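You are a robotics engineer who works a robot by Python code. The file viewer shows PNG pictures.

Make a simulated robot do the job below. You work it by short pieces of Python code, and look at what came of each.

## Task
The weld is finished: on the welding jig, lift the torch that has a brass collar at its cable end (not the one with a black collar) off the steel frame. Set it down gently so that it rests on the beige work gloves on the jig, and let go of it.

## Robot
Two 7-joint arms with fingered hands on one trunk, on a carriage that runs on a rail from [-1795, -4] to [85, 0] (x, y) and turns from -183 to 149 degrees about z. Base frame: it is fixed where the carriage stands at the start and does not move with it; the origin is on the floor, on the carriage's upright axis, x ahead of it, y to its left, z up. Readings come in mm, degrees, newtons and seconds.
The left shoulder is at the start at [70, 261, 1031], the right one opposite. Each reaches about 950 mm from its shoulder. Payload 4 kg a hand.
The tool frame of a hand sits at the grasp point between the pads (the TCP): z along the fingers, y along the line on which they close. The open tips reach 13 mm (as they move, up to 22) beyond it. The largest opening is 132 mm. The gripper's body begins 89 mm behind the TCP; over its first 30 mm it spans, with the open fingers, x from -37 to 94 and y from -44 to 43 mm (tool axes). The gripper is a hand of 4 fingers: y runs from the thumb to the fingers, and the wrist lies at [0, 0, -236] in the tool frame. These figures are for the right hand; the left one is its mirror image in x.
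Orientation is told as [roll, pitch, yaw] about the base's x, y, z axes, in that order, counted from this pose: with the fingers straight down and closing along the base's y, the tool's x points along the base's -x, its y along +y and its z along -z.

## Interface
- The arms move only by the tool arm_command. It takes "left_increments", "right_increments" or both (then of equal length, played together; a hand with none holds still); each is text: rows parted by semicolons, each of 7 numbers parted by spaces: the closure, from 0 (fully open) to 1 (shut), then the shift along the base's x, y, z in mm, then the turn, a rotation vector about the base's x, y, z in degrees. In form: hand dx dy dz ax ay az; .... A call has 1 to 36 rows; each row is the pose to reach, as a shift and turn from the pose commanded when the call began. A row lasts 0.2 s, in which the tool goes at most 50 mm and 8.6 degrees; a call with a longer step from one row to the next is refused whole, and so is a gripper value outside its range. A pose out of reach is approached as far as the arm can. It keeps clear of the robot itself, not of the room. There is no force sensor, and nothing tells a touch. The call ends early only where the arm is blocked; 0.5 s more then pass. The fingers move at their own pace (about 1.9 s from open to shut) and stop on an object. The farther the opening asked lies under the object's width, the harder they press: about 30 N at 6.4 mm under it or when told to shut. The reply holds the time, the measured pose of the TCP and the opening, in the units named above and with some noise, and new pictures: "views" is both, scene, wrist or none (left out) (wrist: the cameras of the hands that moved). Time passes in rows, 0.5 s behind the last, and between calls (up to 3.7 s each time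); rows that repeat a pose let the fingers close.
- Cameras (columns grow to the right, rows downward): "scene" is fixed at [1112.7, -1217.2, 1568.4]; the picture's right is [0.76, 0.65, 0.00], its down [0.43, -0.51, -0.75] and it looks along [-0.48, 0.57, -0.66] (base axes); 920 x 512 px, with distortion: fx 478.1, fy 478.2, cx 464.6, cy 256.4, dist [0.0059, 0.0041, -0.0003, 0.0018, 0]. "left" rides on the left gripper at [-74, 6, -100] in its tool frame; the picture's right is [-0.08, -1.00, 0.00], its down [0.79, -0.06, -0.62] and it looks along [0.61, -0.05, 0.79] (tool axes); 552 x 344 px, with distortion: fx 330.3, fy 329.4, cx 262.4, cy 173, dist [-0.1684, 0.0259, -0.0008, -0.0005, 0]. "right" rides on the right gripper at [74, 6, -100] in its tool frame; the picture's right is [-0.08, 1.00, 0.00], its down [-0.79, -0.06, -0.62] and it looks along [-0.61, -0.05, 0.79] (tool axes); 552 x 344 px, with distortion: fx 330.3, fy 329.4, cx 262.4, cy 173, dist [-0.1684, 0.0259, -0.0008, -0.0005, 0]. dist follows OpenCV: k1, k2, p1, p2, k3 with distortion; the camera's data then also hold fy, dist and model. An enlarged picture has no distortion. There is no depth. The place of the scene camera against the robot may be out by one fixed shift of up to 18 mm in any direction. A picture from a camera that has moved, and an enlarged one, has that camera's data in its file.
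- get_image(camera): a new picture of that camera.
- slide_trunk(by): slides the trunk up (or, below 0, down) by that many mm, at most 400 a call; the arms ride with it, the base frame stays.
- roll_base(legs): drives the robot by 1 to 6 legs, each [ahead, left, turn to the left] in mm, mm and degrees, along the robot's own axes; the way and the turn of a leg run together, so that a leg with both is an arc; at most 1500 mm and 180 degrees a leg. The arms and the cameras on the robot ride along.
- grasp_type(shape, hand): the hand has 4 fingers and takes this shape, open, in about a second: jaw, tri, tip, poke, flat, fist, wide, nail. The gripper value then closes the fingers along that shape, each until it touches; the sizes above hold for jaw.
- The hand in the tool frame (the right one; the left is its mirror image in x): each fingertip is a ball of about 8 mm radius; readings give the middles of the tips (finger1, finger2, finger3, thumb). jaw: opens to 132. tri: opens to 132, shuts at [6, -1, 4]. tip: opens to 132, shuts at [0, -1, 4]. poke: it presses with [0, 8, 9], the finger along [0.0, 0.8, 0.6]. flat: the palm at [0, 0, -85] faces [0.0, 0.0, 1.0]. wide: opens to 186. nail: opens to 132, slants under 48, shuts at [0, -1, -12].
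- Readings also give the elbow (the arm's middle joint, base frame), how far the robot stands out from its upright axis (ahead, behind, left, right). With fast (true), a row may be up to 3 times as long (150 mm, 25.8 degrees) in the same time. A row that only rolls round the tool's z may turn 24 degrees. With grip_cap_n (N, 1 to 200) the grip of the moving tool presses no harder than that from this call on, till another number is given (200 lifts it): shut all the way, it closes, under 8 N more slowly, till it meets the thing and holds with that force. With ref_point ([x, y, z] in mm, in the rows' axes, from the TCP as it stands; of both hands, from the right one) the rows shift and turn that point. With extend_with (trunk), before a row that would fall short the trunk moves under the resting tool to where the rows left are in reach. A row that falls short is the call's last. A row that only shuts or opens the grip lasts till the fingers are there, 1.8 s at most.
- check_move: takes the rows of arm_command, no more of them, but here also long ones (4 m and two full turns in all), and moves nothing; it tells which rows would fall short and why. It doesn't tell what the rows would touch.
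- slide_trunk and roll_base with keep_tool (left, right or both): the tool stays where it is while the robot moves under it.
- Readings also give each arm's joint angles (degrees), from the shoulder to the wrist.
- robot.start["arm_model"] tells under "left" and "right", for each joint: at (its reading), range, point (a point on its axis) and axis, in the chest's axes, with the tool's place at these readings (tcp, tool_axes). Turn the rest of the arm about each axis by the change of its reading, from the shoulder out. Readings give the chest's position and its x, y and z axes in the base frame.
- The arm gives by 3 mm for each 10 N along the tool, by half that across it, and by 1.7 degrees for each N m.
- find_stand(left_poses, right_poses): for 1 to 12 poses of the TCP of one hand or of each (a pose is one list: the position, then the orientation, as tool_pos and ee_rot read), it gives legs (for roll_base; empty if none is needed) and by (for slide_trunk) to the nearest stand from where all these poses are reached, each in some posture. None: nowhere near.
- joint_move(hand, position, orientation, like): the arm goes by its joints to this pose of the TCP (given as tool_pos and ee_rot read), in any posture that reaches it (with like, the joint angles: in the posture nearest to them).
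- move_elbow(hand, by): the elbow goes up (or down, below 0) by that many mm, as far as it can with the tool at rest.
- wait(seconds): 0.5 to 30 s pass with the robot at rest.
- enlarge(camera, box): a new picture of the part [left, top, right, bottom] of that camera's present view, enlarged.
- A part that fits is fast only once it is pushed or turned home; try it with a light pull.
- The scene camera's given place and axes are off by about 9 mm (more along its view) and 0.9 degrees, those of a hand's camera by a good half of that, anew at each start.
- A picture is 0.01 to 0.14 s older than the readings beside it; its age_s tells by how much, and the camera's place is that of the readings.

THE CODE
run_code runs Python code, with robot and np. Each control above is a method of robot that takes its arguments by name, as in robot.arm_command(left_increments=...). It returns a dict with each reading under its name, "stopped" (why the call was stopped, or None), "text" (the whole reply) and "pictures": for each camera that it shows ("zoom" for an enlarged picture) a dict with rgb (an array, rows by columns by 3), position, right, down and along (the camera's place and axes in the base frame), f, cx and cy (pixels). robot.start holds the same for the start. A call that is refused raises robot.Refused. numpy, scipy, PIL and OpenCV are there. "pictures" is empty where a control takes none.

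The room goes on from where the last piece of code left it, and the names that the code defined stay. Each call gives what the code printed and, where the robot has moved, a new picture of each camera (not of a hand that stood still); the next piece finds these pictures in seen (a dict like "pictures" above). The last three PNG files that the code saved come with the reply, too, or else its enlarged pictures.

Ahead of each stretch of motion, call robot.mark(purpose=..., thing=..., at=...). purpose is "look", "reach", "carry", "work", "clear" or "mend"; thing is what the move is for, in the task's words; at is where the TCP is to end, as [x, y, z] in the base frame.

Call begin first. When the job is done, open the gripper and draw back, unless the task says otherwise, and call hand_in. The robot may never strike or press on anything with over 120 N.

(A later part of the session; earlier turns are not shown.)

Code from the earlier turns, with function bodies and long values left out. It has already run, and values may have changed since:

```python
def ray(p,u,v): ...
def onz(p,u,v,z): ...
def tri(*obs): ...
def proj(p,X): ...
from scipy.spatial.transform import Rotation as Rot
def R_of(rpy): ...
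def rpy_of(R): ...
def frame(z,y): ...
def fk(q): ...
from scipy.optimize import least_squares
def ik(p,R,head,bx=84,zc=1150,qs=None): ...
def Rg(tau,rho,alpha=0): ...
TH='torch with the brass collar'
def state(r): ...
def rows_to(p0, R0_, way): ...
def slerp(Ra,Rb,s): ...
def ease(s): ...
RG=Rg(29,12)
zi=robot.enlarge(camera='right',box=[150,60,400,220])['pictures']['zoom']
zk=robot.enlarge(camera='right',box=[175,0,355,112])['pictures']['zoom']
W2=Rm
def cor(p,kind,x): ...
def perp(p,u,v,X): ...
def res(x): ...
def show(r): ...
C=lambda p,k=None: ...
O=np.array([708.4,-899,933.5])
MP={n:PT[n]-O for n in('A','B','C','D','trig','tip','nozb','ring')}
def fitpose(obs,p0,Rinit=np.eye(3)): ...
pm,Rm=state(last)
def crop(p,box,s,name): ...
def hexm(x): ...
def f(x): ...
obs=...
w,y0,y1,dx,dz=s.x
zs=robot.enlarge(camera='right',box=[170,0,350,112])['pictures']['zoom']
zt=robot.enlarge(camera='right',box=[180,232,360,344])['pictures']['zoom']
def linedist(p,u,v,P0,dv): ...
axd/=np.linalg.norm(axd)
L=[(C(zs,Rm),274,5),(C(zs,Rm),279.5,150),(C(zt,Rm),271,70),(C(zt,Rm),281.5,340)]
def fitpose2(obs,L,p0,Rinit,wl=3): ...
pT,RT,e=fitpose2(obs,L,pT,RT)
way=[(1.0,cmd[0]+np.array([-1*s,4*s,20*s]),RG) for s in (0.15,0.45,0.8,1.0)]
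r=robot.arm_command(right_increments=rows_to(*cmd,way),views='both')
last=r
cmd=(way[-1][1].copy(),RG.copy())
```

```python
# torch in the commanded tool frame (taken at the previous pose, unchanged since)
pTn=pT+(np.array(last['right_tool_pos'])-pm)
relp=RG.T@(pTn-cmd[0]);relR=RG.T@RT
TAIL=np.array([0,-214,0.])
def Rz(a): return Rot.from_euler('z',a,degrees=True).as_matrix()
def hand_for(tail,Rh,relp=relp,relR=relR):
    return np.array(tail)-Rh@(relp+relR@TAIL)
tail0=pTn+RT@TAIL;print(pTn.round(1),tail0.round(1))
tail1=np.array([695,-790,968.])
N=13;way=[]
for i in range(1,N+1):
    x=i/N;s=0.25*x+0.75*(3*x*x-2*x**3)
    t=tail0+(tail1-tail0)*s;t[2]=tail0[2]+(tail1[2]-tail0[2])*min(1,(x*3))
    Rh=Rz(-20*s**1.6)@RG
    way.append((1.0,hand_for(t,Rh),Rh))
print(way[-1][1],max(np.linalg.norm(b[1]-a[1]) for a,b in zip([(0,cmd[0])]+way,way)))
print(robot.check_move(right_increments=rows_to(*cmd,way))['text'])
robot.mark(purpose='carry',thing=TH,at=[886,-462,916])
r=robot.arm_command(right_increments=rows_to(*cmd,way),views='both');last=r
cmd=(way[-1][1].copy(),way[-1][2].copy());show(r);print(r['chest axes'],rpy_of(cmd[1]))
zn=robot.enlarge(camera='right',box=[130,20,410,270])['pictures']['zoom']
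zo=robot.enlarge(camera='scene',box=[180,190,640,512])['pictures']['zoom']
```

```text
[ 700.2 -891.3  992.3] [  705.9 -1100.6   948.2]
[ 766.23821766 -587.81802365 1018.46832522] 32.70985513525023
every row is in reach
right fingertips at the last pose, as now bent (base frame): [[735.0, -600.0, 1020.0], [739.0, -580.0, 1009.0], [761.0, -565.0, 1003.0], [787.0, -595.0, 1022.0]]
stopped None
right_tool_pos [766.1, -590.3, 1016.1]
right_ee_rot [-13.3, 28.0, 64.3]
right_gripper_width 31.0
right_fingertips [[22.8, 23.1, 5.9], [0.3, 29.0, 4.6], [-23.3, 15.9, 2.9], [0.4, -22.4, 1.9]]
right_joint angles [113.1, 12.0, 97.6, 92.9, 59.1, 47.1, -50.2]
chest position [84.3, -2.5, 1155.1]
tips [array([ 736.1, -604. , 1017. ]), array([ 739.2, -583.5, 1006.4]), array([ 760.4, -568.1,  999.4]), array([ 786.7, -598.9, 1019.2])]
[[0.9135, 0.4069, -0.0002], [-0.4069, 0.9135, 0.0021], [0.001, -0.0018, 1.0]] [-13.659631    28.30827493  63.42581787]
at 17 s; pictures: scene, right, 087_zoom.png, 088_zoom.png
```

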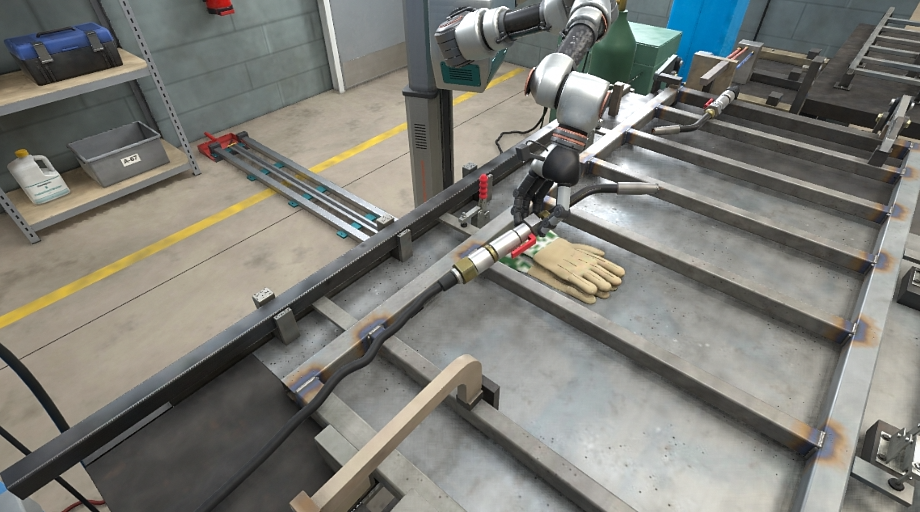

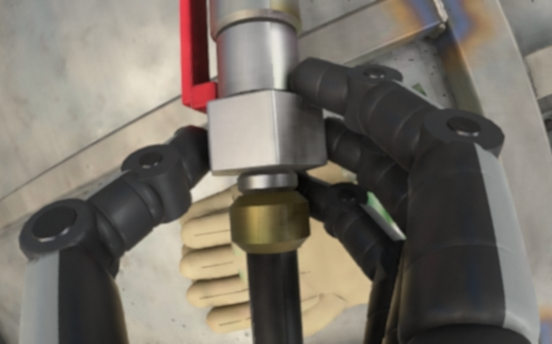

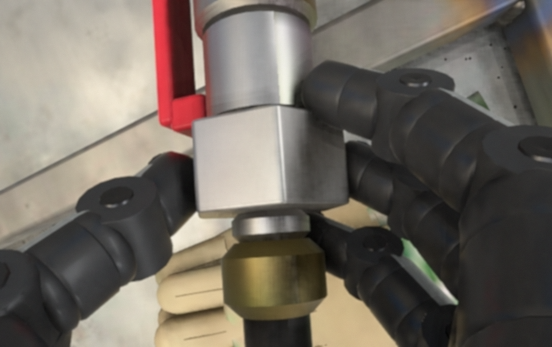

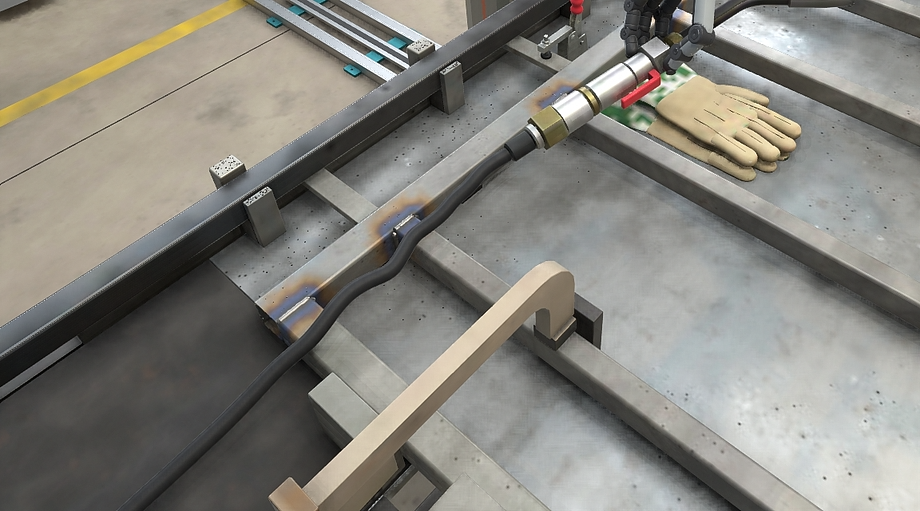

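```python
robot.mark(purpose='carry',thing=TH,at=[886,-462,916])
r=robot.roll_base(legs=[[0,0,24]],keep_tool='right');last=r;show(r);print(r['robot x, y, heading'],r['right_elbow'],r['left_tool_pos'])
zn=robot.enlarge(camera='right',box=[130,20,410,270])['pictures']['zoom']
zo=robot.enlarge(camera='scene',box=[430,200,590,300])['pictures']['zoom']
zp=robot.enlarge(camera='scene',box=[540,150,680,240])['pictures']['zoom']
```

```text
stopped None
right_tool_pos [767.0, -590.4, 1017.8]
right_ee_rot [-13.6, 27.7, 64.2]
right_gripper_width 30.9
right_fingertips [[22.8, 23.1, 5.9], [0.3, 29.0, 4.6], [-23.0, 17.1, 4.1], [0.4, -22.4, 1.9]]
right_joint angles [128.4, 41.6, 81.0, 96.8, 63.1, 39.6, -65.8]
chest position [84.3, -2.5, 1155.1]
tips [array([ 737. , -604.1, 1018.5]), array([ 740.2, -583.6, 1007.9]), array([ 760.1, -568.6, 1000. ]), array([ 787.5, -599. , 1021. ])]
[83.3, 2.1, 47.9] [656.2, -154.7, 1316.8] [515.8, 373.8, 1271.4]
at 21 s; pictures: scene, left, 091_zoom.png, 092_zoom.png, 093_zoom.png
```

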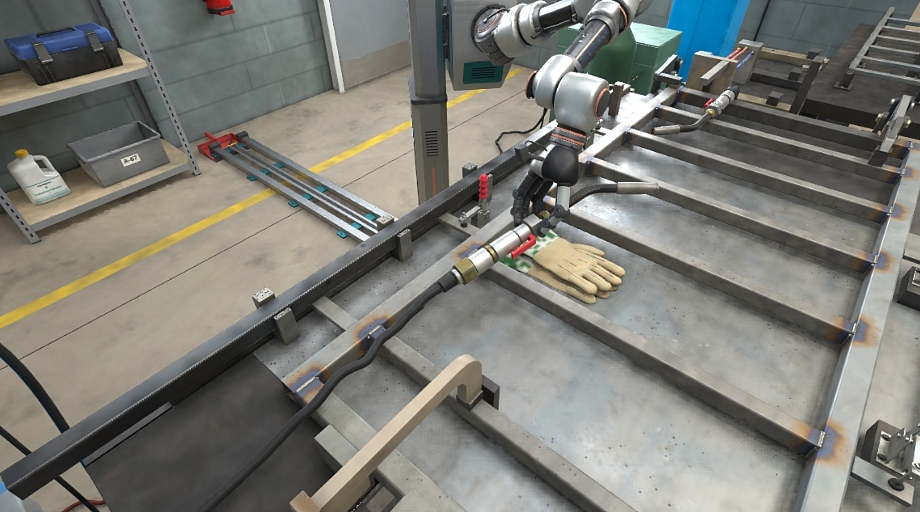

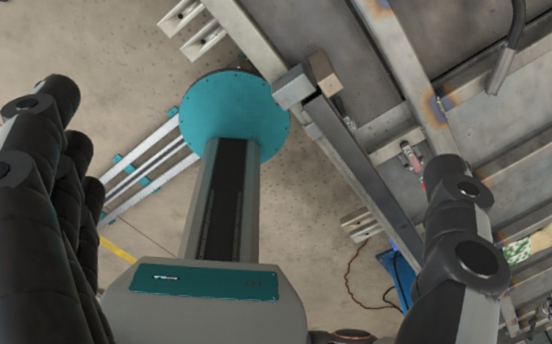

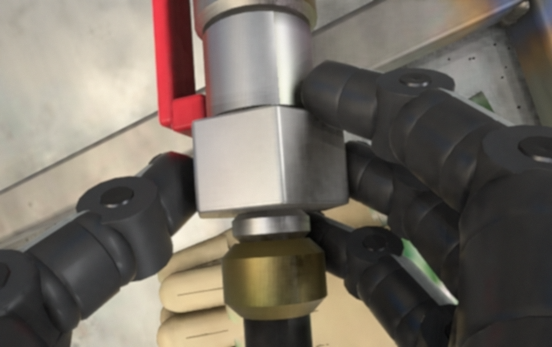

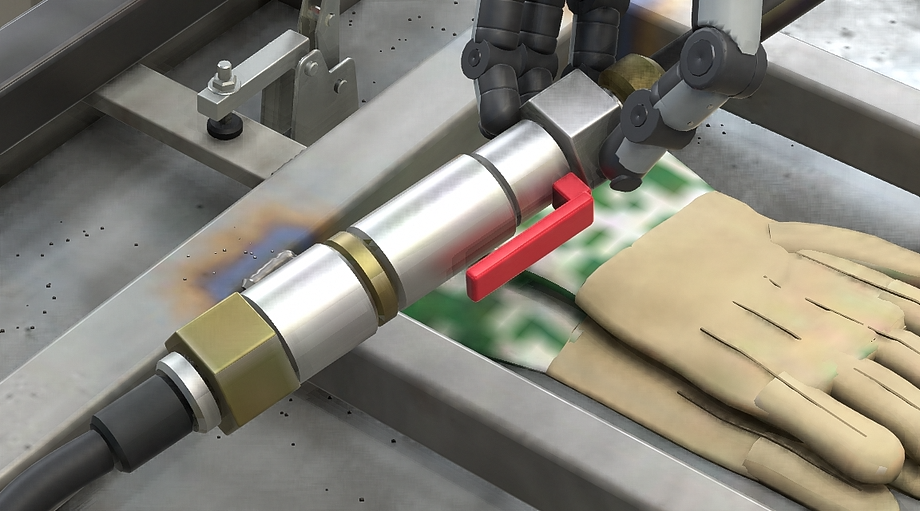

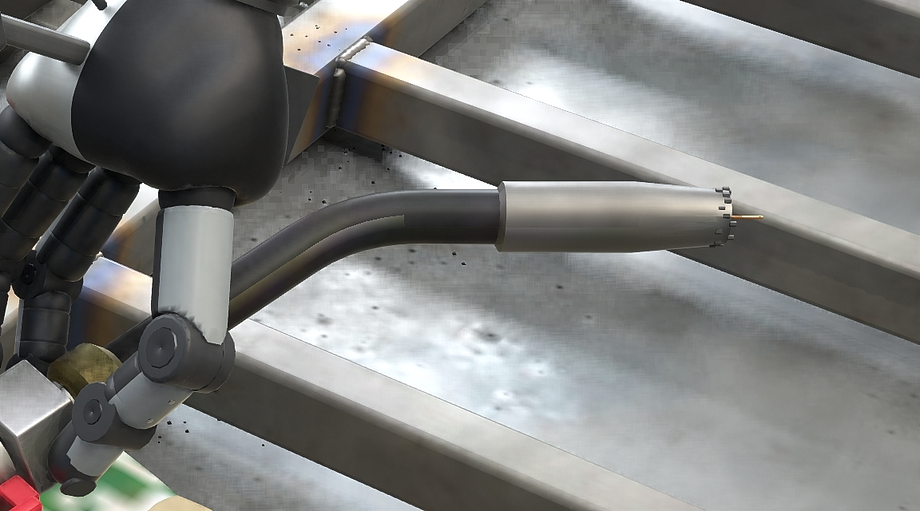

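```python
pm,Rm=state(last)
a,b,c=C(zo),C(zp),C(zn,Rm)
obs=[(a,'A',528,103),(a,'B',578,69),(a,'C',621,103),(a,'D',570,137),(a,'bA',178,333),(a,'bB',236,293),(a,'bC',275,333),(a,'bD',216,374),(a,'bE',300,386),(a,'bF',241,428),(b,'tip',730,217),(b,'nozb',501,216),(c,'A',279,106),(c,'B',288,204),(c,'C',198,212),(c,'D',193,121),(c,'trig',160,125)]
pT,RT,e=fitpose(obs,pm,Rz(-18)@RT);print(pT.round(1),Rot.from_matrix(RT).as_euler('ZXY',degrees=True).round(1),e)
for t in last['right_fingertips']: print((RT.T@(pm+Rm@np.array(t)-pT)).round(1))
relp=Rm.T@(pT-pm);relR=Rm.T@RT
cmd=(cmd[0]+np.array([0.5,0,1.0]),cmd[1])   # commanded pose, about
print('sag',pm-cmd[0])
def Rt(al,pitch,roll): return Rot.from_euler('ZXY',[-al,pitch,roll],degrees=True).as_matrix()
def hand_from_torch(G,R):
    Rh=R@relR.T;return np.array(G)-Rh@relp,Rh
for al,pitch,roll,G in [(74,12,0,[884,-460,950]),(74,12,0,[884,-460,912]),(74,8,0,[884,-460,912]),(74,4,0,[884,-460,912]),(74,8,-3,[884,-460,912]),(72,4,-3,[884,-460,912]),(72,0,-3,[884,-460,912])]:
    p,Rh=hand_from_torch(G,Rt(al,pitch,roll))
    print(al,pitch,roll,ik(p,Rh,47.9,bx=84,zc=1155,qs=np.array(last['right_joint angles'])))
```

```text
[ 762.9 -593.7 1011. ] [-15.1  11.9   6.4] [0.6 0.4 1.3 0.6 0.7 0.4 0.3 0.6 0.3 0.5 0.7 0.5 0.1 0.5 0.6 0.6 0.4]
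[-23.3 -14.9   8.2]
[-23.9   3.1  -6.5]
[ -7.3  20.7 -16.5]
[24.   3.3 12.2]
sag [ 0.26178234 -2.58197635 -1.66832522]
74 12 0 (array([92., 55., 82., 38., 62., 96., 36.]), 0.0, 708.0, array([ 690., -202., 1165.]))
74 12 0 (array([86., 56., 87., 37., 63., 94., 38.]), 0.0, 709.0, array([ 689., -205., 1145.]))
74 8 0 (array([ 75.,  64.,  68.,  21.,  90., 105.,  44.]), 2.0, 721.0, array([ 674., -253., 1131.]))
74 4 0 (array([ 74.,  63.,  66.,  21.,  90., 107.,  43.]), 11.2, 732.0, array([ 676., -249., 1127.]))
74 8 -3 (array([81., 59., 81., 28., 69., 99., 43.]), 0.0, 716.0, array([ 684., -225., 1134.]))
72 4 -3 (array([ 73.,  62.,  64.,  21.,  90., 105.,  43.]), 3.5, 722.0, array([ 677., -244., 1125.]))
72 0 -3 (array([ 72.,  61.,  63.,  21.,  90., 107.,  42.]), 12.3, 733.0, array([ 678., -240., 1120.]))
at 21 s; pictures: none, as the robot has not moved
```

```python
sag=pm-cmd[0]
dR=Rm@cmd[1].T
tail0=pT+RT@TAIL;e0=Rot.from_matrix(RT).as_euler('ZXY',degrees=True)
tail1=np.array([680,-531,926.])
def sm(x): x=np.clip(x,0,1);return 0.2*x+0.8*(3*x*x-2*x**3)
N=20;way=[]
for i in range(1,N+1):
    x=i/N
    t=tail0+(tail1-tail0)*sm(x/0.8);t[2]=tail0[2]+(tail1[2]-tail0[2])*sm((x-0.55)/0.45)
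    k=sm(x**1.35)
    R=Rt(-e0[0]+(71+e0[0])*k,e0[1]+(10.5-e0[1])*k,e0[2]*(1-k))
    p,Rh=hand_from_torch(t-R@TAIL,R)
    way.append((1.0,p-sag,dR.T@Rh))
print(way[-1][1],t-R@TAIL,max(np.linalg.norm(b[1]-a[1]) for a,b in zip([(0,cmd[0])]+way,way)))
print([ik(w_[1],w_[2],47.9,bx=84,zc=1155,qs=np.array(last['right_joint angles']))[2] for w_ in way[::3]+way[-1:]])
ck=robot.check_move(right_increments=rows_to(*cmd,way))['text'];print(ck)
if ck.startswith('every row'):
    robot.mark(purpose='carry',thing=TH,at=[882,-462,916])
    r=robot.arm_command(right_increments=rows_to(*cmd,way),views='both');last=r
    cmd=(way[-1][1].copy(),way[-1][2].copy());show(r);print(r['chest axes'],rpy_of(cmd[1]))
    zn=robot.enlarge(camera='right',box=[130,20,410,270])['pictures']['zoom']
    zo=robot.enlarge(camera='scene',box=[480,190,650,300])['pictures']['zoom']
    zp=robot.enlarge(camera='scene',box=[600,210,790,340])['pictures']['zoom']
```

```text
[ 883.59933191 -460.85808022  973.62884098] [ 878.95275685 -462.49507208  964.99840246] 19.67143091679294
[559.0, 545.0, 541.0, 563.0, 606.0, 657.0, 697.0, 703.0]
every row is in reach
right fingertips at the last pose, as now bent (base frame): [[855.0, -445.0, 970.0], [875.0, -438.0, 959.0], [898.0, -447.0, 953.0], [887.0, -483.0, 978.0]]
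stopped None
right_tool_pos [885.0, -463.0, 973.6]
right_ee_rot [-22.8, 28.4, 4.6]
right_gripper_width 30.7
right_fingertips [[23.5, 19.4, 3.7], [0.4, 31.3, 6.5], [-22.8, 21.2, 5.9], [-0.1, -21.6, 1.7]]
right_joint angles [93.3, 51.2, 81.2, 43.9, 57.2, 92.6, 29.6]
chest position [83.8, -1.4, 1155.5]
tips [array([ 857.9, -448.7,  975.2]), array([ 873.9, -437.5,  957.8]), array([ 897.1, -444.7,  950.7]), array([ 890. , -483.2,  979.5])]
[[0.6696, 0.7427, 0.0001], [-0.7427, 0.6696, 0.0012], [0.0008, -0.0009, 1.0]] [-21.45803309  27.87430179   2.6259374 ]
at 27 s; pictures: scene, right, 097_zoom.png, 098_zoom.png, 099_zoom.png
```

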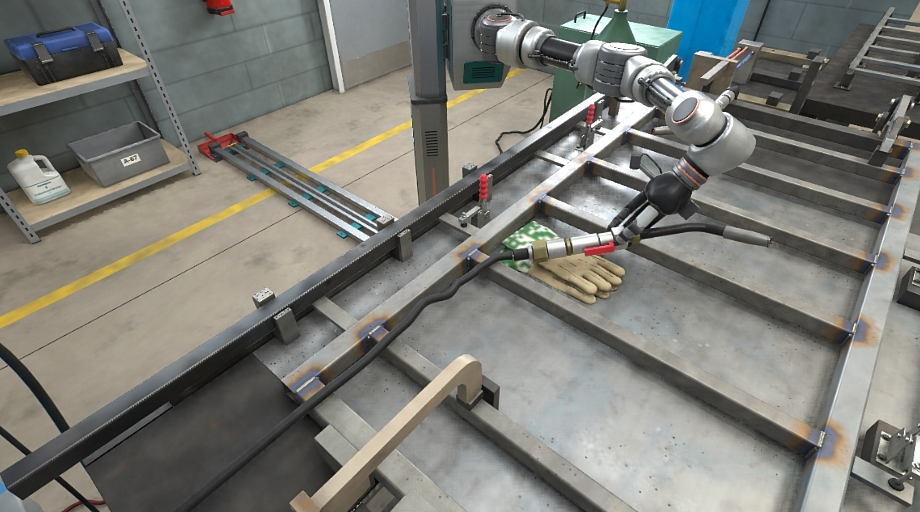

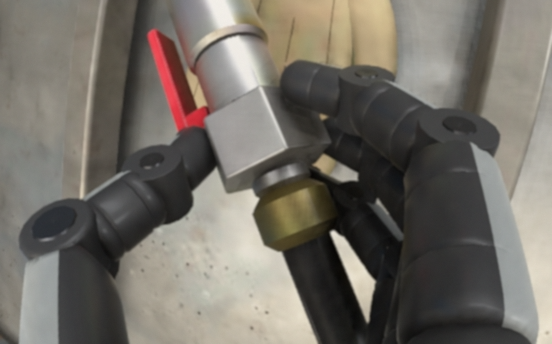

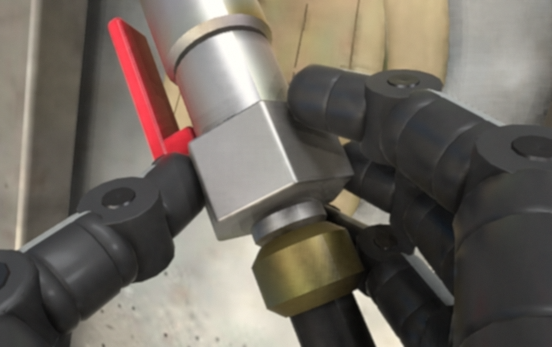

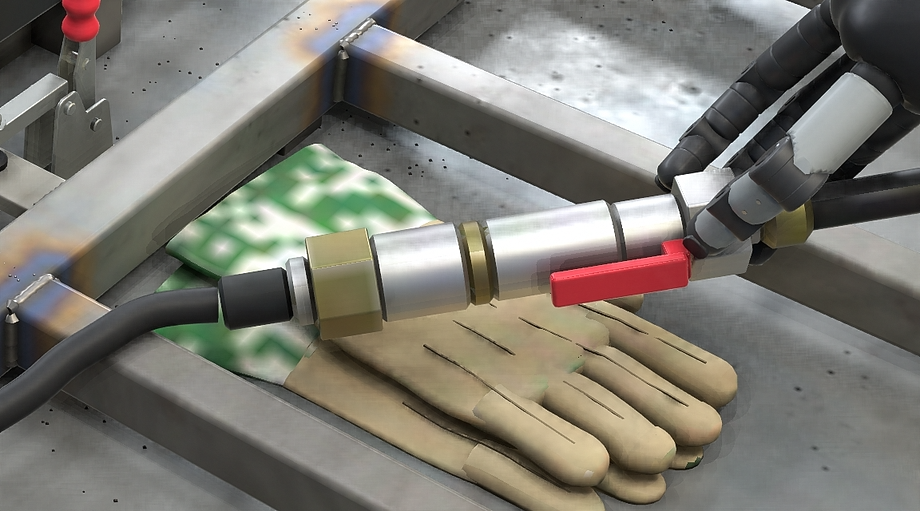

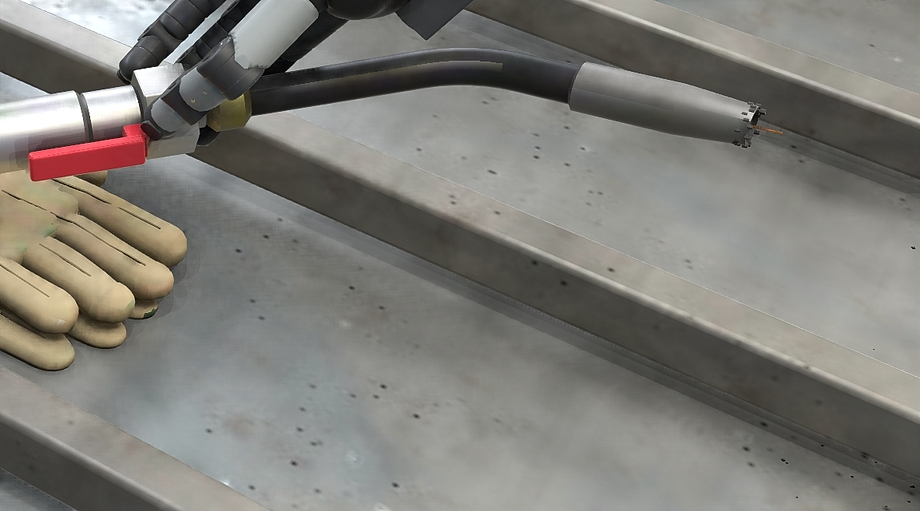

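```python
pm,Rm=state(last)
a,b,c=C(zo),C(zp),C(zn,Rm)
obs=[(a,'A',675,177),(a,'B',723,169),(a,'bA',306,238),(a,'bB',366,228),(a,'bC',372,259),(a,'bD',311,269),(a,'bE',382,314),(a,'bF',321,324),(b,'tip',752,125),(b,'nozb',577,87),(c,'A',259,102),(c,'B',296,180),(c,'C',218,222),(c,'D',188,146)]
pT,RT,e=fitpose(obs,pm,Rt(55,10,0));print(pT.round(1),Rot.from_matrix(RT).as_euler('ZXY',degrees=True).round(1),e)
for t in last['right_fingertips']: print((RT.T@(pm+Rm@np.array(t)-pT)).round(1))
for n,q in dict(tail=TAIL,collar=[0,-155,0],com=[5,-50,0],bend=[3,141,0],tip=MP['tip'],nozb=MP['nozb']).items(): print(n,(pT+RT@q).round(1))
print('sag',pm-cmd[0],Rot.from_matrix(Rm@cmd[1].T).as_rotvec(degrees=True))
print('rung0',[onz(b,u,v,913.5).round(0) for u,v in [(300,125),(920,420),(290,145),(920,455)]])
zu=robot.enlarge(camera='scene',box=[150,220,560,512])['pictures']['zoom']
zv=robot.enlarge(camera='scene',box=[585,210,665,265])['pictures']['zoom']
```

```text
[ 882.6 -463.3  963.5] [-47.4   9.9  -5.5] [1.  2.  1.3 1.  0.5 0.3 1.  1.1 0.6 1.  0.1 0.9 0.6 0.5]
[-26.1  -6.1  15.5]
[-25.4  10.   -5. ]
[ -5.4  20.7 -16.1]
[21.2 -5.2 15.3]
tail [ 727.5 -606.1  926.6]
collar [ 770.3 -566.7  936.8]
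com [ 849.7 -500.4  955.3]
bend [ 986.8 -371.4  988. ]
tip [1112.7 -364.6 1013. ]
nozb [1039.9 -364.9 1000.5]
sag [ 1.40066809 -2.14191978 -0.02884098] [-1.21425181  0.45009362  2.60683059]
rung0 [array([ 924., -363.,  914.]), array([1227., -385.,  914.]), array([ 927., -382.,  914.]), array([1232., -408.,  914.])]
at 27 s; pictures: 101_zoom.png, 102_zoom.png
```

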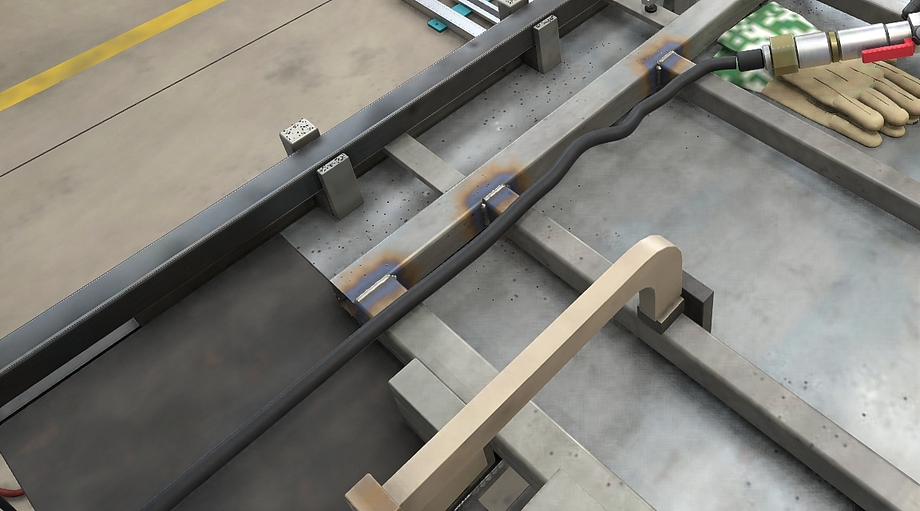

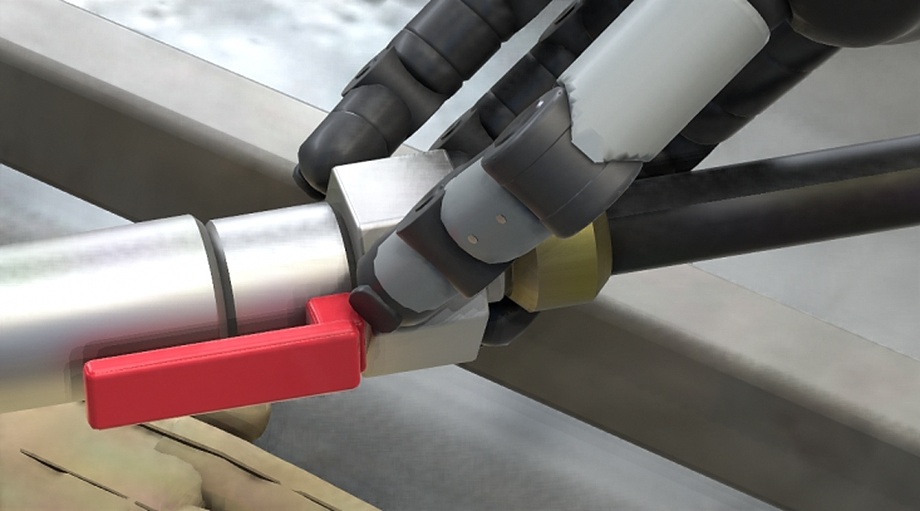

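```python
recs=[('pre',[130.1,50.9,93.1,65.6,63.4,41.6,-88.9],[684.7,-855.2,1009.7],[-13.7,28.2,83.4],[82.9,0.2,1153.3],[[0.9134,0.407,0.0],[-0.407,0.9134,0.0004],[0.0001,-0.0004,1.0]]),
('lift',[123.9,60.1,92.8,47.7,62.6,48.4,-79.9],[703.6,-887.0,995.2],[-13.6,27.5,83.5],[84.2,-2.8,1155.1],[[0.9134,0.4071,0.0],[-0.4071,0.9134,0.0023],[0.001,-0.0021,1.0]]),
('mid',[113.1,12.0,97.6,92.9,59.1,47.1,-50.2],[766.1,-590.3,1016.1],[-13.3,28.0,64.3],[84.3,-2.5,1155.1],[[0.9135,0.4069,-0.0002],[-0.4069,0.9135,0.0021],[0.001,-0.0018,1.0]]),
('now',last['right_joint angles'],last['right_tool_pos'],last['right_ee_rot'],last['chest position'],last['chest axes'])]
for n,q,p,e_,cp,ca in recs:
    a_,b_,_=fk(np.array(q));A_=np.array(ca).T
    print(n,(np.array(p)-(A_@a_+cp)).round(1),Rot.from_matrix(R_of(e_)@(A_@b_).T).as_rotvec(degrees=True).round(2))
zu=robot.enlarge(camera='scene',box=[400,235,550,330])['pictures']['zoom']
zv=robot.enlarge(camera='scene',box=[470,228,560,284])['pictures']['zoom']
zw=robot.enlarge(camera='scene',box=[150,330,420,512])['pictures']['zoom']
```

```text
pre [-0.9 -0.7  0.4] [-0.05  0.04  0.01]
lift [-0.   1.3 -1. ] [0.17 0.01 0.07]
mid [-1.1  0.5 -0.4] [0.09 0.1  0.11]
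now [-1.5  0.9 -0.3] [ 0.13  0.02 -0.16]
at 27 s; pictures: 103_zoom.png, 104_zoom.png, 105_zoom.png
```

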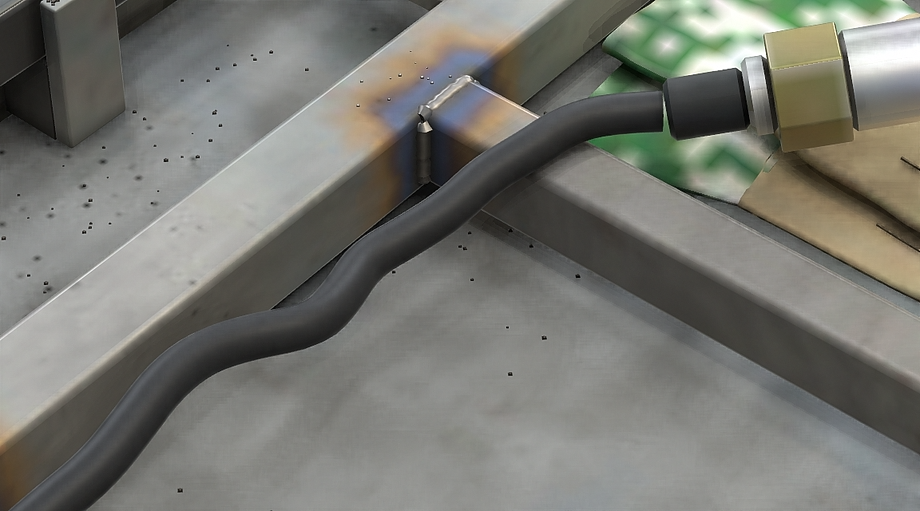

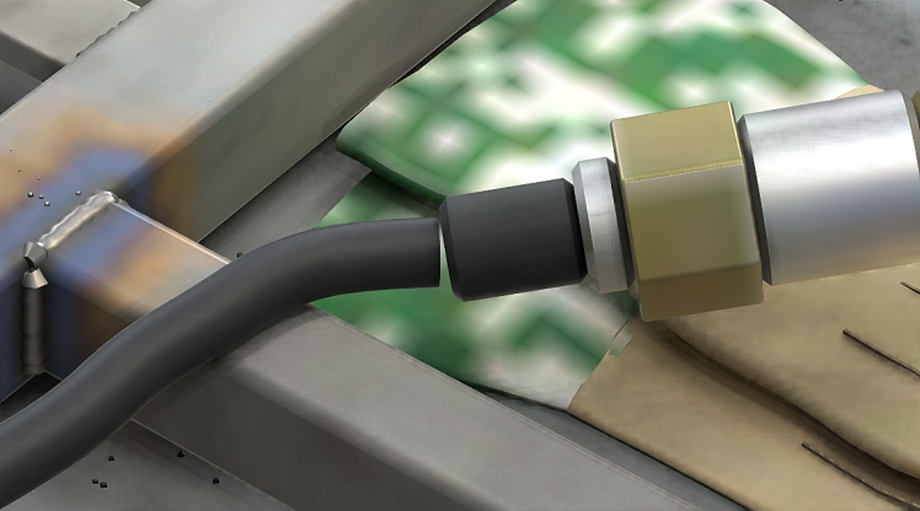

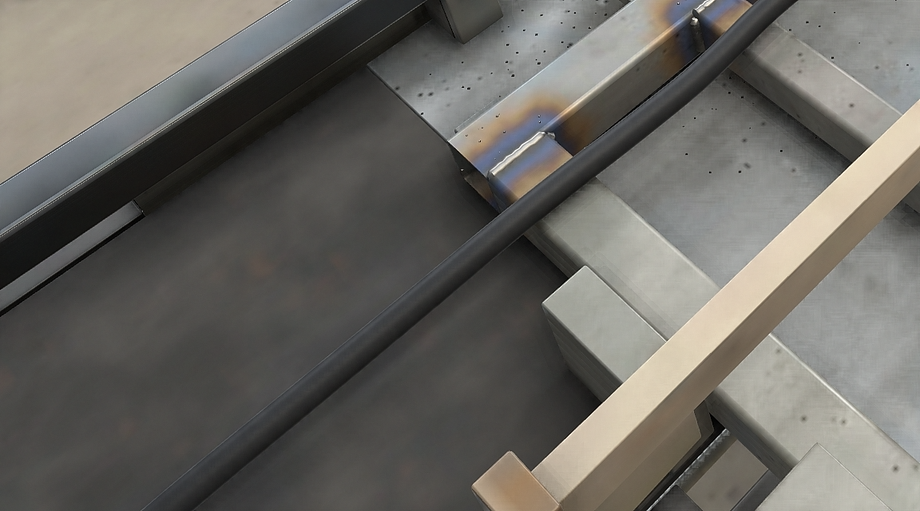

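```python
robot.mark(purpose='mend',thing=TH,at=[882,-461,998])
way=[(1.0,cmd[0]+np.array([-4*s,0,25*s]),cmd[1]) for s in (0.12,0.38,0.68,0.9,1.0)]
r=robot.arm_command(right_increments=rows_to(*cmd,way),views='both');last=r
cmd=(way[-1][1].copy(),way[-1][2].copy());show(r);print(r['chest axes'])
pm,Rm=state(last)
print('sag',pm-cmd[0],Rot.from_matrix(Rm@cmd[1].T).as_rotvec(degrees=True))
zn=robot.enlarge(camera='right',box=[130,20,410,270])['pictures']['zoom']
zo=robot.enlarge(camera='scene',box=[480,190,650,300])['pictures']['zoom']
zp=robot.enlarge(camera='scene',box=[600,190,790,320])['pictures']['zoom']
```

```text
stopped None
right_tool_pos [881.6, -463.5, 996.5]
right_ee_rot [-22.1, 27.7, 4.4]
right_gripper_width 30.4
right_fingertips [[23.3, 18.2, 4.4], [-0.4, 30.5, 6.4], [-22.9, 20.5, 5.4], [-0.1, -22.5, 2.8]]
right_joint angles [96.5, 50.3, 78.4, 46.4, 56.6, 93.4, 27.5]
chest position [83.8, -1.1, 1155.5]
tips [array([ 854.8, -450.3,  997.7]), array([ 871.9, -438.3,  980.9]), array([ 894.6, -445.5,  974.6]), array([ 886.1, -485.1, 1001.7])]
[[0.6697, 0.7427, 0.0], [-0.7427, 0.6697, 0.001], [0.0008, -0.0006, 1.0]]
sag [ 2.00066809 -2.64191978 -2.12884098] [-0.55622146 -0.20878376  2.07332425]
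at 28 s; pictures: scene, right, 107_zoom.png, 108_zoom.png, 109_zoom.png
```

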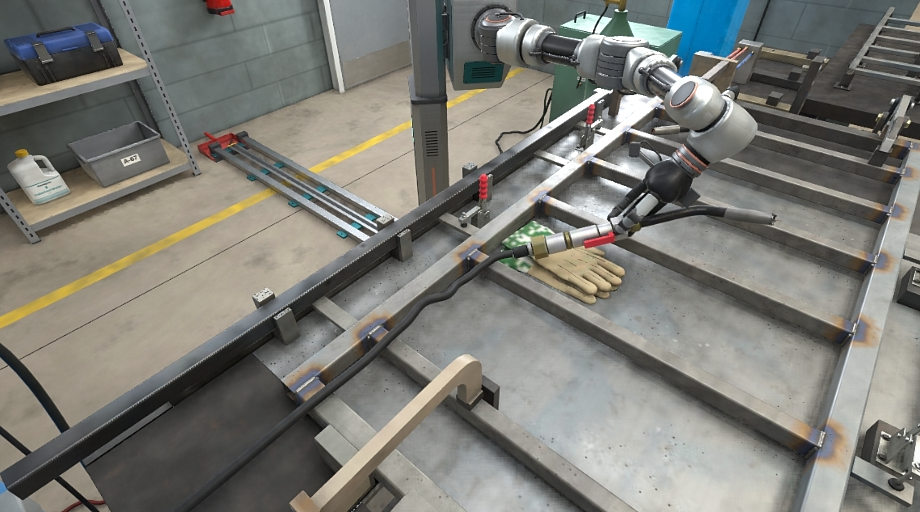

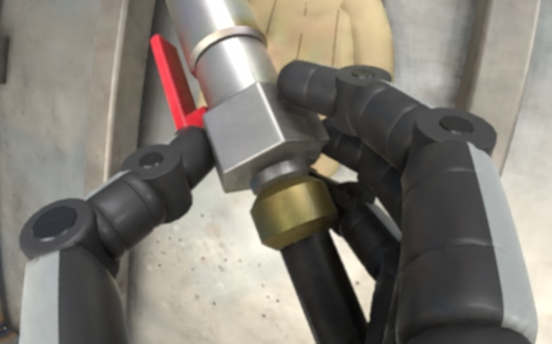

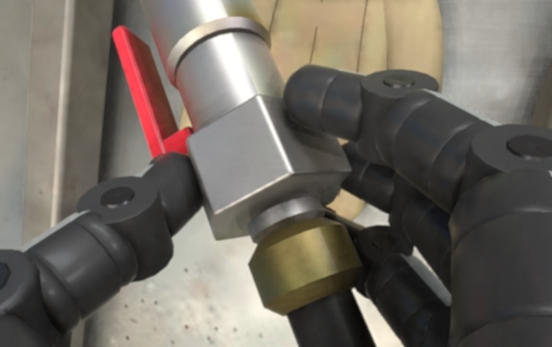

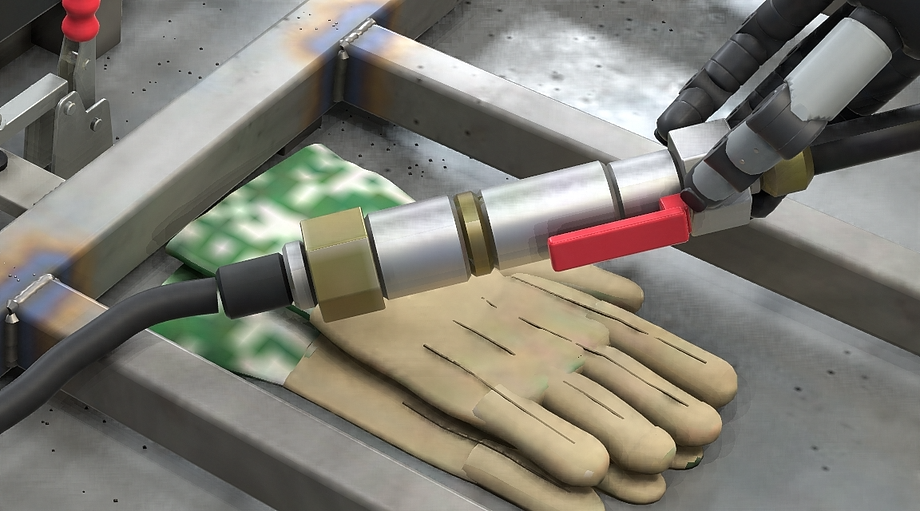

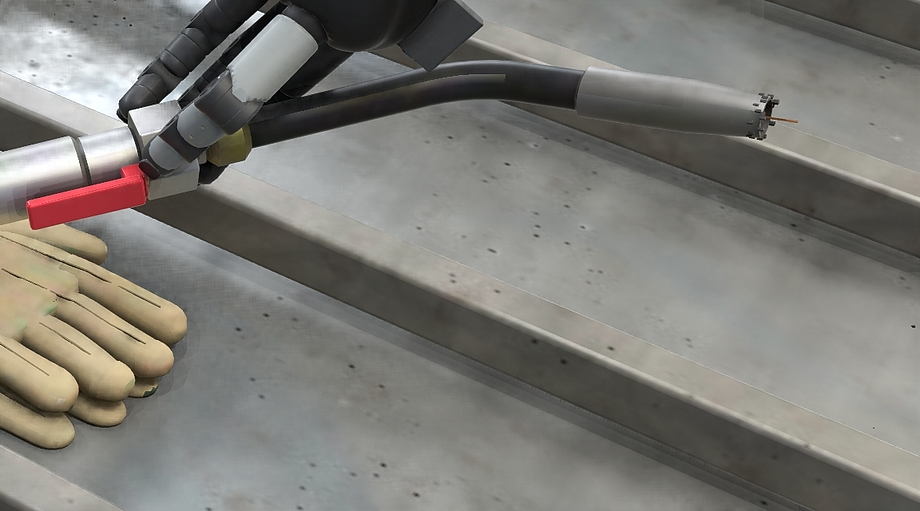

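```python
a,b,c=C(zo),C(zp),C(zn,Rm)
obs=[(a,'A',668,133),(a,'bA',301,222),(a,'bB',360,207),(a,'bC',369,238),(a,'bD',309,253),(a,'bE',383,294),(a,'bF',323,308),(b,'tip',766,117),(b,'nozb',582,91),(c,'A',257,95),(c,'B',294,173),(c,'C',216,215),(c,'D',187,140)]
pT,RT,e=fitpose(obs,pm,RT);print(pT.round(1),Rot.from_matrix(RT).as_euler('ZXY',degrees=True).round(1),e)
for t in last['right_fingertips']: print((RT.T@(pm+Rm@np.array(t)-pT)).round(1))
for n,q in dict(tail=TAIL,collar=[0,-155,0],com=[5,-45,0],bend=[3,141,0],tip=MP['tip'],nozb=MP['nozb']).items(): print(n,(pT+RT@q).round(1))
def onx(p,u,v,x):
    o,d=ray(p,u,v);return o+d*(x-o[0])/d[0]
for u,v in [(660,113),(590,118),(520,155),(440,215),(370,260),(330,315),(270,335),(190,360),(110,445),(50,505)]:
    print(onz(C(zu),u,v,922.5).round(0),onx(C(zu),u,v,690).round(0))
for u,v in [(770,10),(660,105),(540,200),(400,320),(170,505)]:
    print(onz(C(zw),u,v,922.5).round(0),onx(C(zw),u,v,690).round(0))
zx=robot.enlarge(camera='left',box=[440,220,552,344])['pictures']['zoom']
zy=robot.enlarge(camera='scene',box=[0,330,260,512])['pictures']['zoom']
```

```text
[ 877.7 -463.5  986.8] [-45.8  14.5  -5.7] [0.5 1.1 1.  0.5 0.5 1.4 1.2 0.6 0.8 0.1 0.2 0.7 0.8]
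[-24.   -4.2  14.8]
[-22.9  11.6  -6.8]
[ -2.9  20.9 -17.8]
[22.9 -5.  14.5]
tail [ 729.1 -608.   933.3]
collar [ 770.1 -568.2  948. ]
com [ 849.8 -497.5  976. ]
bend [ 977.5 -370.5 1022.3]
tip [1101.5 -361.9 1055.2]
nozb [1029.6 -363.4 1038.3]
[ 726. -598.  922.] [ 690. -542.  864.]
[ 708. -617.  922.] [ 690. -592.  895.]
[ 700. -651.  922.] [ 690. -637.  907.]
[ 698. -694.  922.] [ 690. -684.  910.]
[ 694. -728.  922.] [ 690. -724.  917.]
[ 701. -757.  922.] [ 690. -746.  906.]
[ 691. -778.  922.] [ 690. -777.  921.]
[ 678. -804.  922.] [ 690. -815.  939.]
[ 685. -849.  922.] [ 690. -853.  930.]
[ 688. -879.  922.] [ 690. -881.  926.]
[ 691. -890.  922.] [ 690. -890.  922.]
[ 693. -979.  922.] [ 690. -977.  918.]
[  691. -1060.   922.] [  690. -1060.   921.]
[  693. -1147.   923.] [  690. -1146.   918.]
[  691. -1263.   922.] [  690. -1263.   921.]
at 28 s; pictures: 111_zoom.png, 112_zoom.png
```

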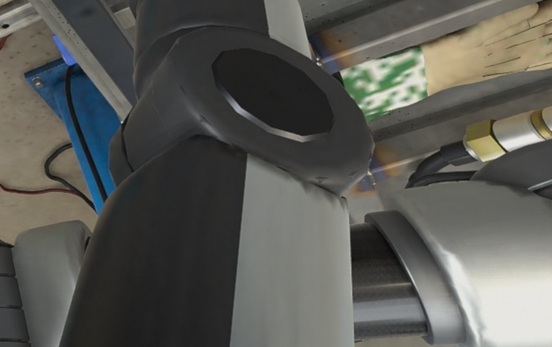

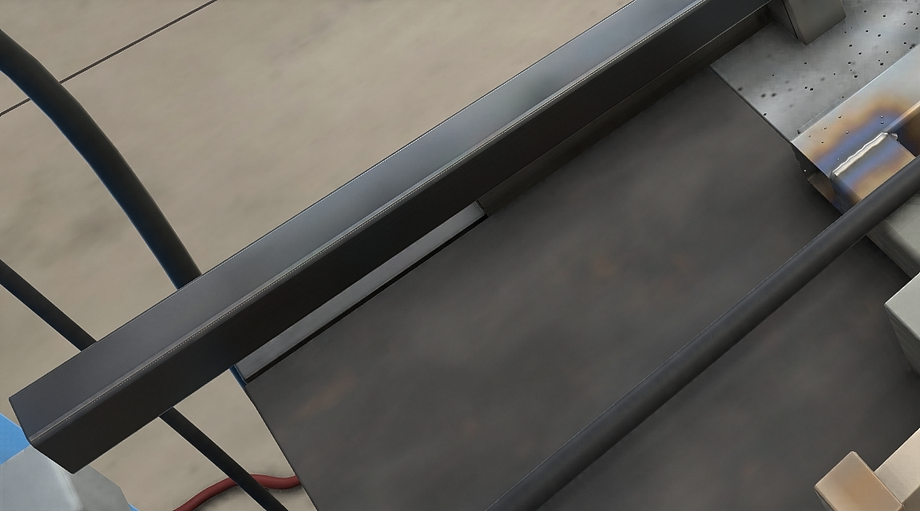

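```python
relp=Rm.T@(pT-pm);relR=Rm.T@RT
sag0=pm-cmd[0];d0=Rot.from_matrix(Rm@cmd[1].T).as_rotvec()
sag1=np.array([1.0,-1.8,-2.3]);d1=np.radians([0.55,-0.5,0.2])
tail0=pT+RT@TAIL;e0=Rot.from_matrix(RT).as_euler('ZXY',degrees=True)
tail1=np.array([724,-634,937.])
N=9;way=[]
for i in range(1,N+1):
    k=sm(i/N)
    t=tail0+(tail1-tail0)*k;t[2]+=4*np.sin(np.pi*k)
    R=Rt(-e0[0]+(39+e0[0])*k,e0[1]+(1.5-e0[1])*k,e0[2]+(-1-e0[2])*k)
    p,Rh=hand_from_torch(t-R@TAIL,R)
    way.append((1.0,p-(sag0+(sag1-sag0)*k),Rot.from_rotvec(-(d0+(d1-d0)*k)).as_matrix()@Rh))
print(way[-1][1],t-R@TAIL,[ik(w_[1],w_[2],47.9,bx=84,zc=1155,qs=np.array(last['right_joint angles']))[2] for w_ in way[::2]])
ck=robot.check_move(right_increments=rows_to(*cmd,way))['text'];print(ck)
if ck.startswith('every row'):
    robot.mark(purpose='mend',thing=TH,at=[865,-465,935])
    r=robot.arm_command(right_increments=rows_to(*cmd,way),views='both');last=r
    cmd=(way[-1][1].copy(),way[-1][2].copy());show(r);print(r['chest axes'])
    pm,Rm=state(last)
    print('sag',pm-cmd[0],Rot.from_matrix(Rm@cmd[1].T).as_rotvec(degrees=True))
    zn=robot.enlarge(camera='right',box=[130,20,410,270])['pictures']['zoom']
    zo=robot.enlarge(camera='scene',box=[470,200,640,310])['pictures']['zoom']
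    zp=robot.enlarge(camera='scene',box=[590,190,780,320])['pictures']['zoom']
```

```text
[ 863.43002635 -464.27423054  953.50405027] [ 858.62841408 -467.74775427  942.60186694] [700.0, 699.0, 697.0, 694.0, 692.0]
every row is in reach
right fingertips at the last pose, as now bent (base frame): [[836.0, -456.0, 958.0], [846.0, -444.0, 937.0], [869.0, -449.0, 926.0], [872.0, -485.0, 959.0]]
stopped None
right_tool_pos [863.2, -466.4, 952.9]
right_ee_rot [-28.7, 40.8, 9.4]
right_gripper_width 29.4
right_fingertips [[23.3, 18.2, 4.4], [0.6, 30.2, 6.4], [-23.3, 18.2, 3.5], [-0.1, -21.6, 2.7]]
right_joint angles [84.6, 45.0, 84.5, 51.0, 50.9, 88.0, 21.0]
chest position [83.8, -1.0, 1155.5]
tips [array([ 835.4, -457. ,  958.6]), array([ 846. , -445.5,  938.1]), array([ 870.7, -450.7,  928.7]), array([ 871.7, -485.5,  958.9])]
[[0.6697, 0.7426, -0.0001], [-0.7426, 0.6697, 0.0009], [0.0008, -0.0005, 1.0]]
sag [-0.23002635 -2.12576946 -0.60405027] [ 0.10756404 -0.30836422  1.53278044]
at 31 s; pictures: scene, right, 115_zoom.png, 116_zoom.png, 117_zoom.png
```

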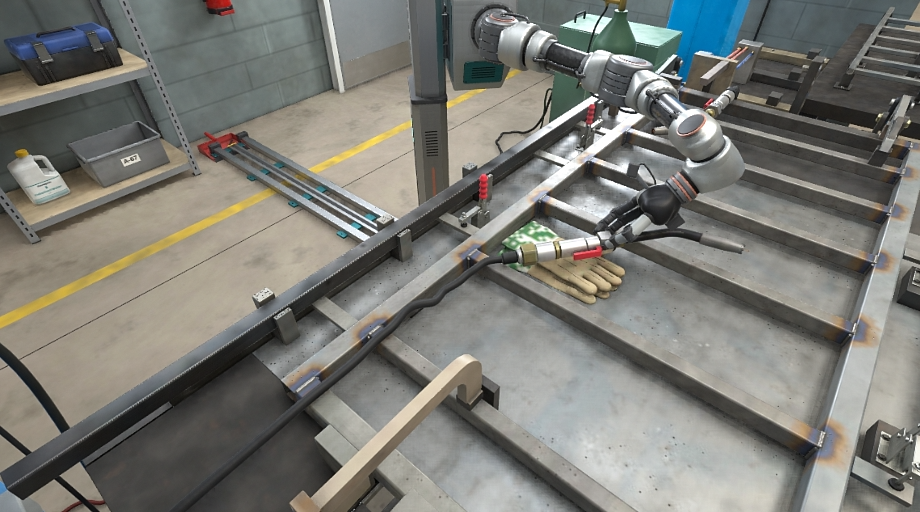

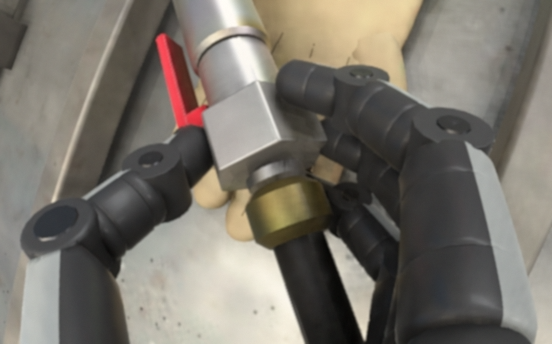

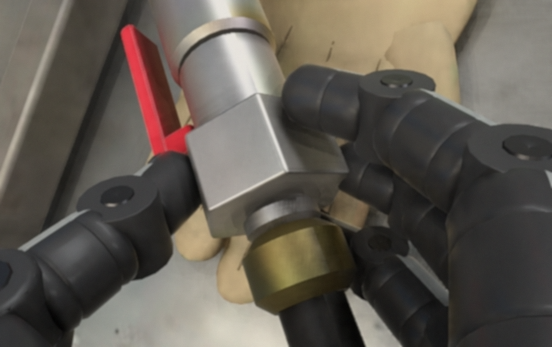

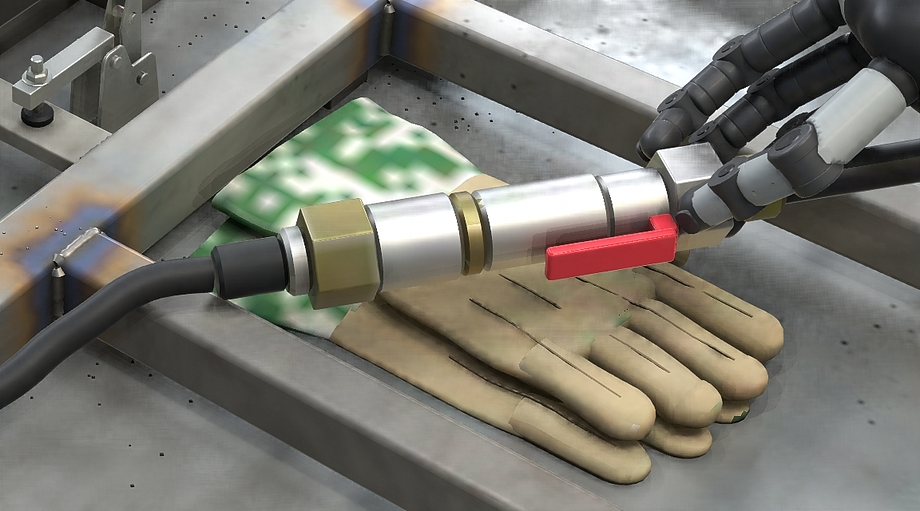

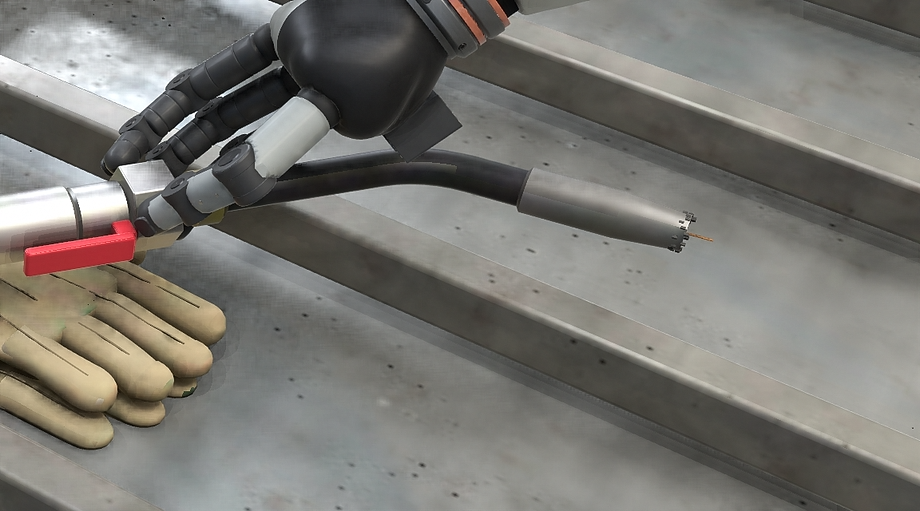

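```python
import re,ast
a,b,c=C(zo),C(zp),C(zn,Rm)
obs=[(a,'A',657,151),(a,'B',708,142),(a,'bA',300,208),(a,'bB',362,198),(a,'bC',372,231),(a,'bD',310,241),(a,'bE',380,284),(a,'bF',319,294),(b,'tip',686,232),(b,'nozb',524,191),(c,'A',256,93),(c,'B',290,172),(c,'C',210,209),(c,'D',185,135)]
pT,RT,e=fitpose(obs,pm,Rt(40,2,0));print(pT.round(1),Rot.from_matrix(RT).as_euler('ZXY',degrees=True).round(1),e)
for t in last['right_fingertips']: print((RT.T@(pm+Rm@np.array(t)-pT)).round(1))
for n,q in dict(tail=TAIL,collar=[0,-155,0],bend=[3,141,0],tip=MP['tip'],nozb=MP['nozb']).items(): print(n,(pT+RT@q).round(1))
acc=[]
for k in range(8):
    d=(k-3.5)/8
    t=robot.check_move(right_increments='1 %f %f %f 0 0 0'%(d,d,d))['text']
    acc.append(np.array(ast.literal_eval(t[t.index('[['):t.index(']]')+2]))-d)
Wt=np.mean(acc,0);Lt=np.array(last['right_fingertips'])
Rk,rs=Rot.align_vectors(Wt-Wt.mean(0),Lt-Lt.mean(0));Rk=Rk.as_matrix();pk=Wt.mean(0)-Rk@Lt.mean(0)
print('fit',rs,pk-cmd[0],Rot.from_matrix(Rk@cmd[1].T).as_rotvec(degrees=True),'vs measured',pm-pk,Rot.from_matrix(Rm@Rk.T).as_rotvec(degrees=True))
```

```text
[ 857.2 -467.9  942.8] [-41.1   4.   -2. ] [1.  0.9 0.5 1.4 0.2 0.7 0.7 0.6 0.7 1.5 0.8 0.8 1.2 1.1]
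[-23.   -4.9  17. ]
[-23.3   9.2  -4.6]
[ -1.7  20.8 -15.5]
[23.1 -2.5 15.5]
tail [ 716.9 -628.9  928. ]
collar [ 755.6 -584.5  932.1]
bend [ 951.8 -363.9  952.7]
tip [1078.1 -341.8  962.6]
nozb [1004.9 -350.9  958.7]
fit 0.769700060500594 [-0.20953265 -1.70247807 -1.53271037] [-0.00665315  0.42022329 -0.02880325] vs measured [-0.02049371 -0.42329138  0.92866011] [ 0.11976022 -0.72850119  1.56120536]
at 31 s; pictures: scene
```

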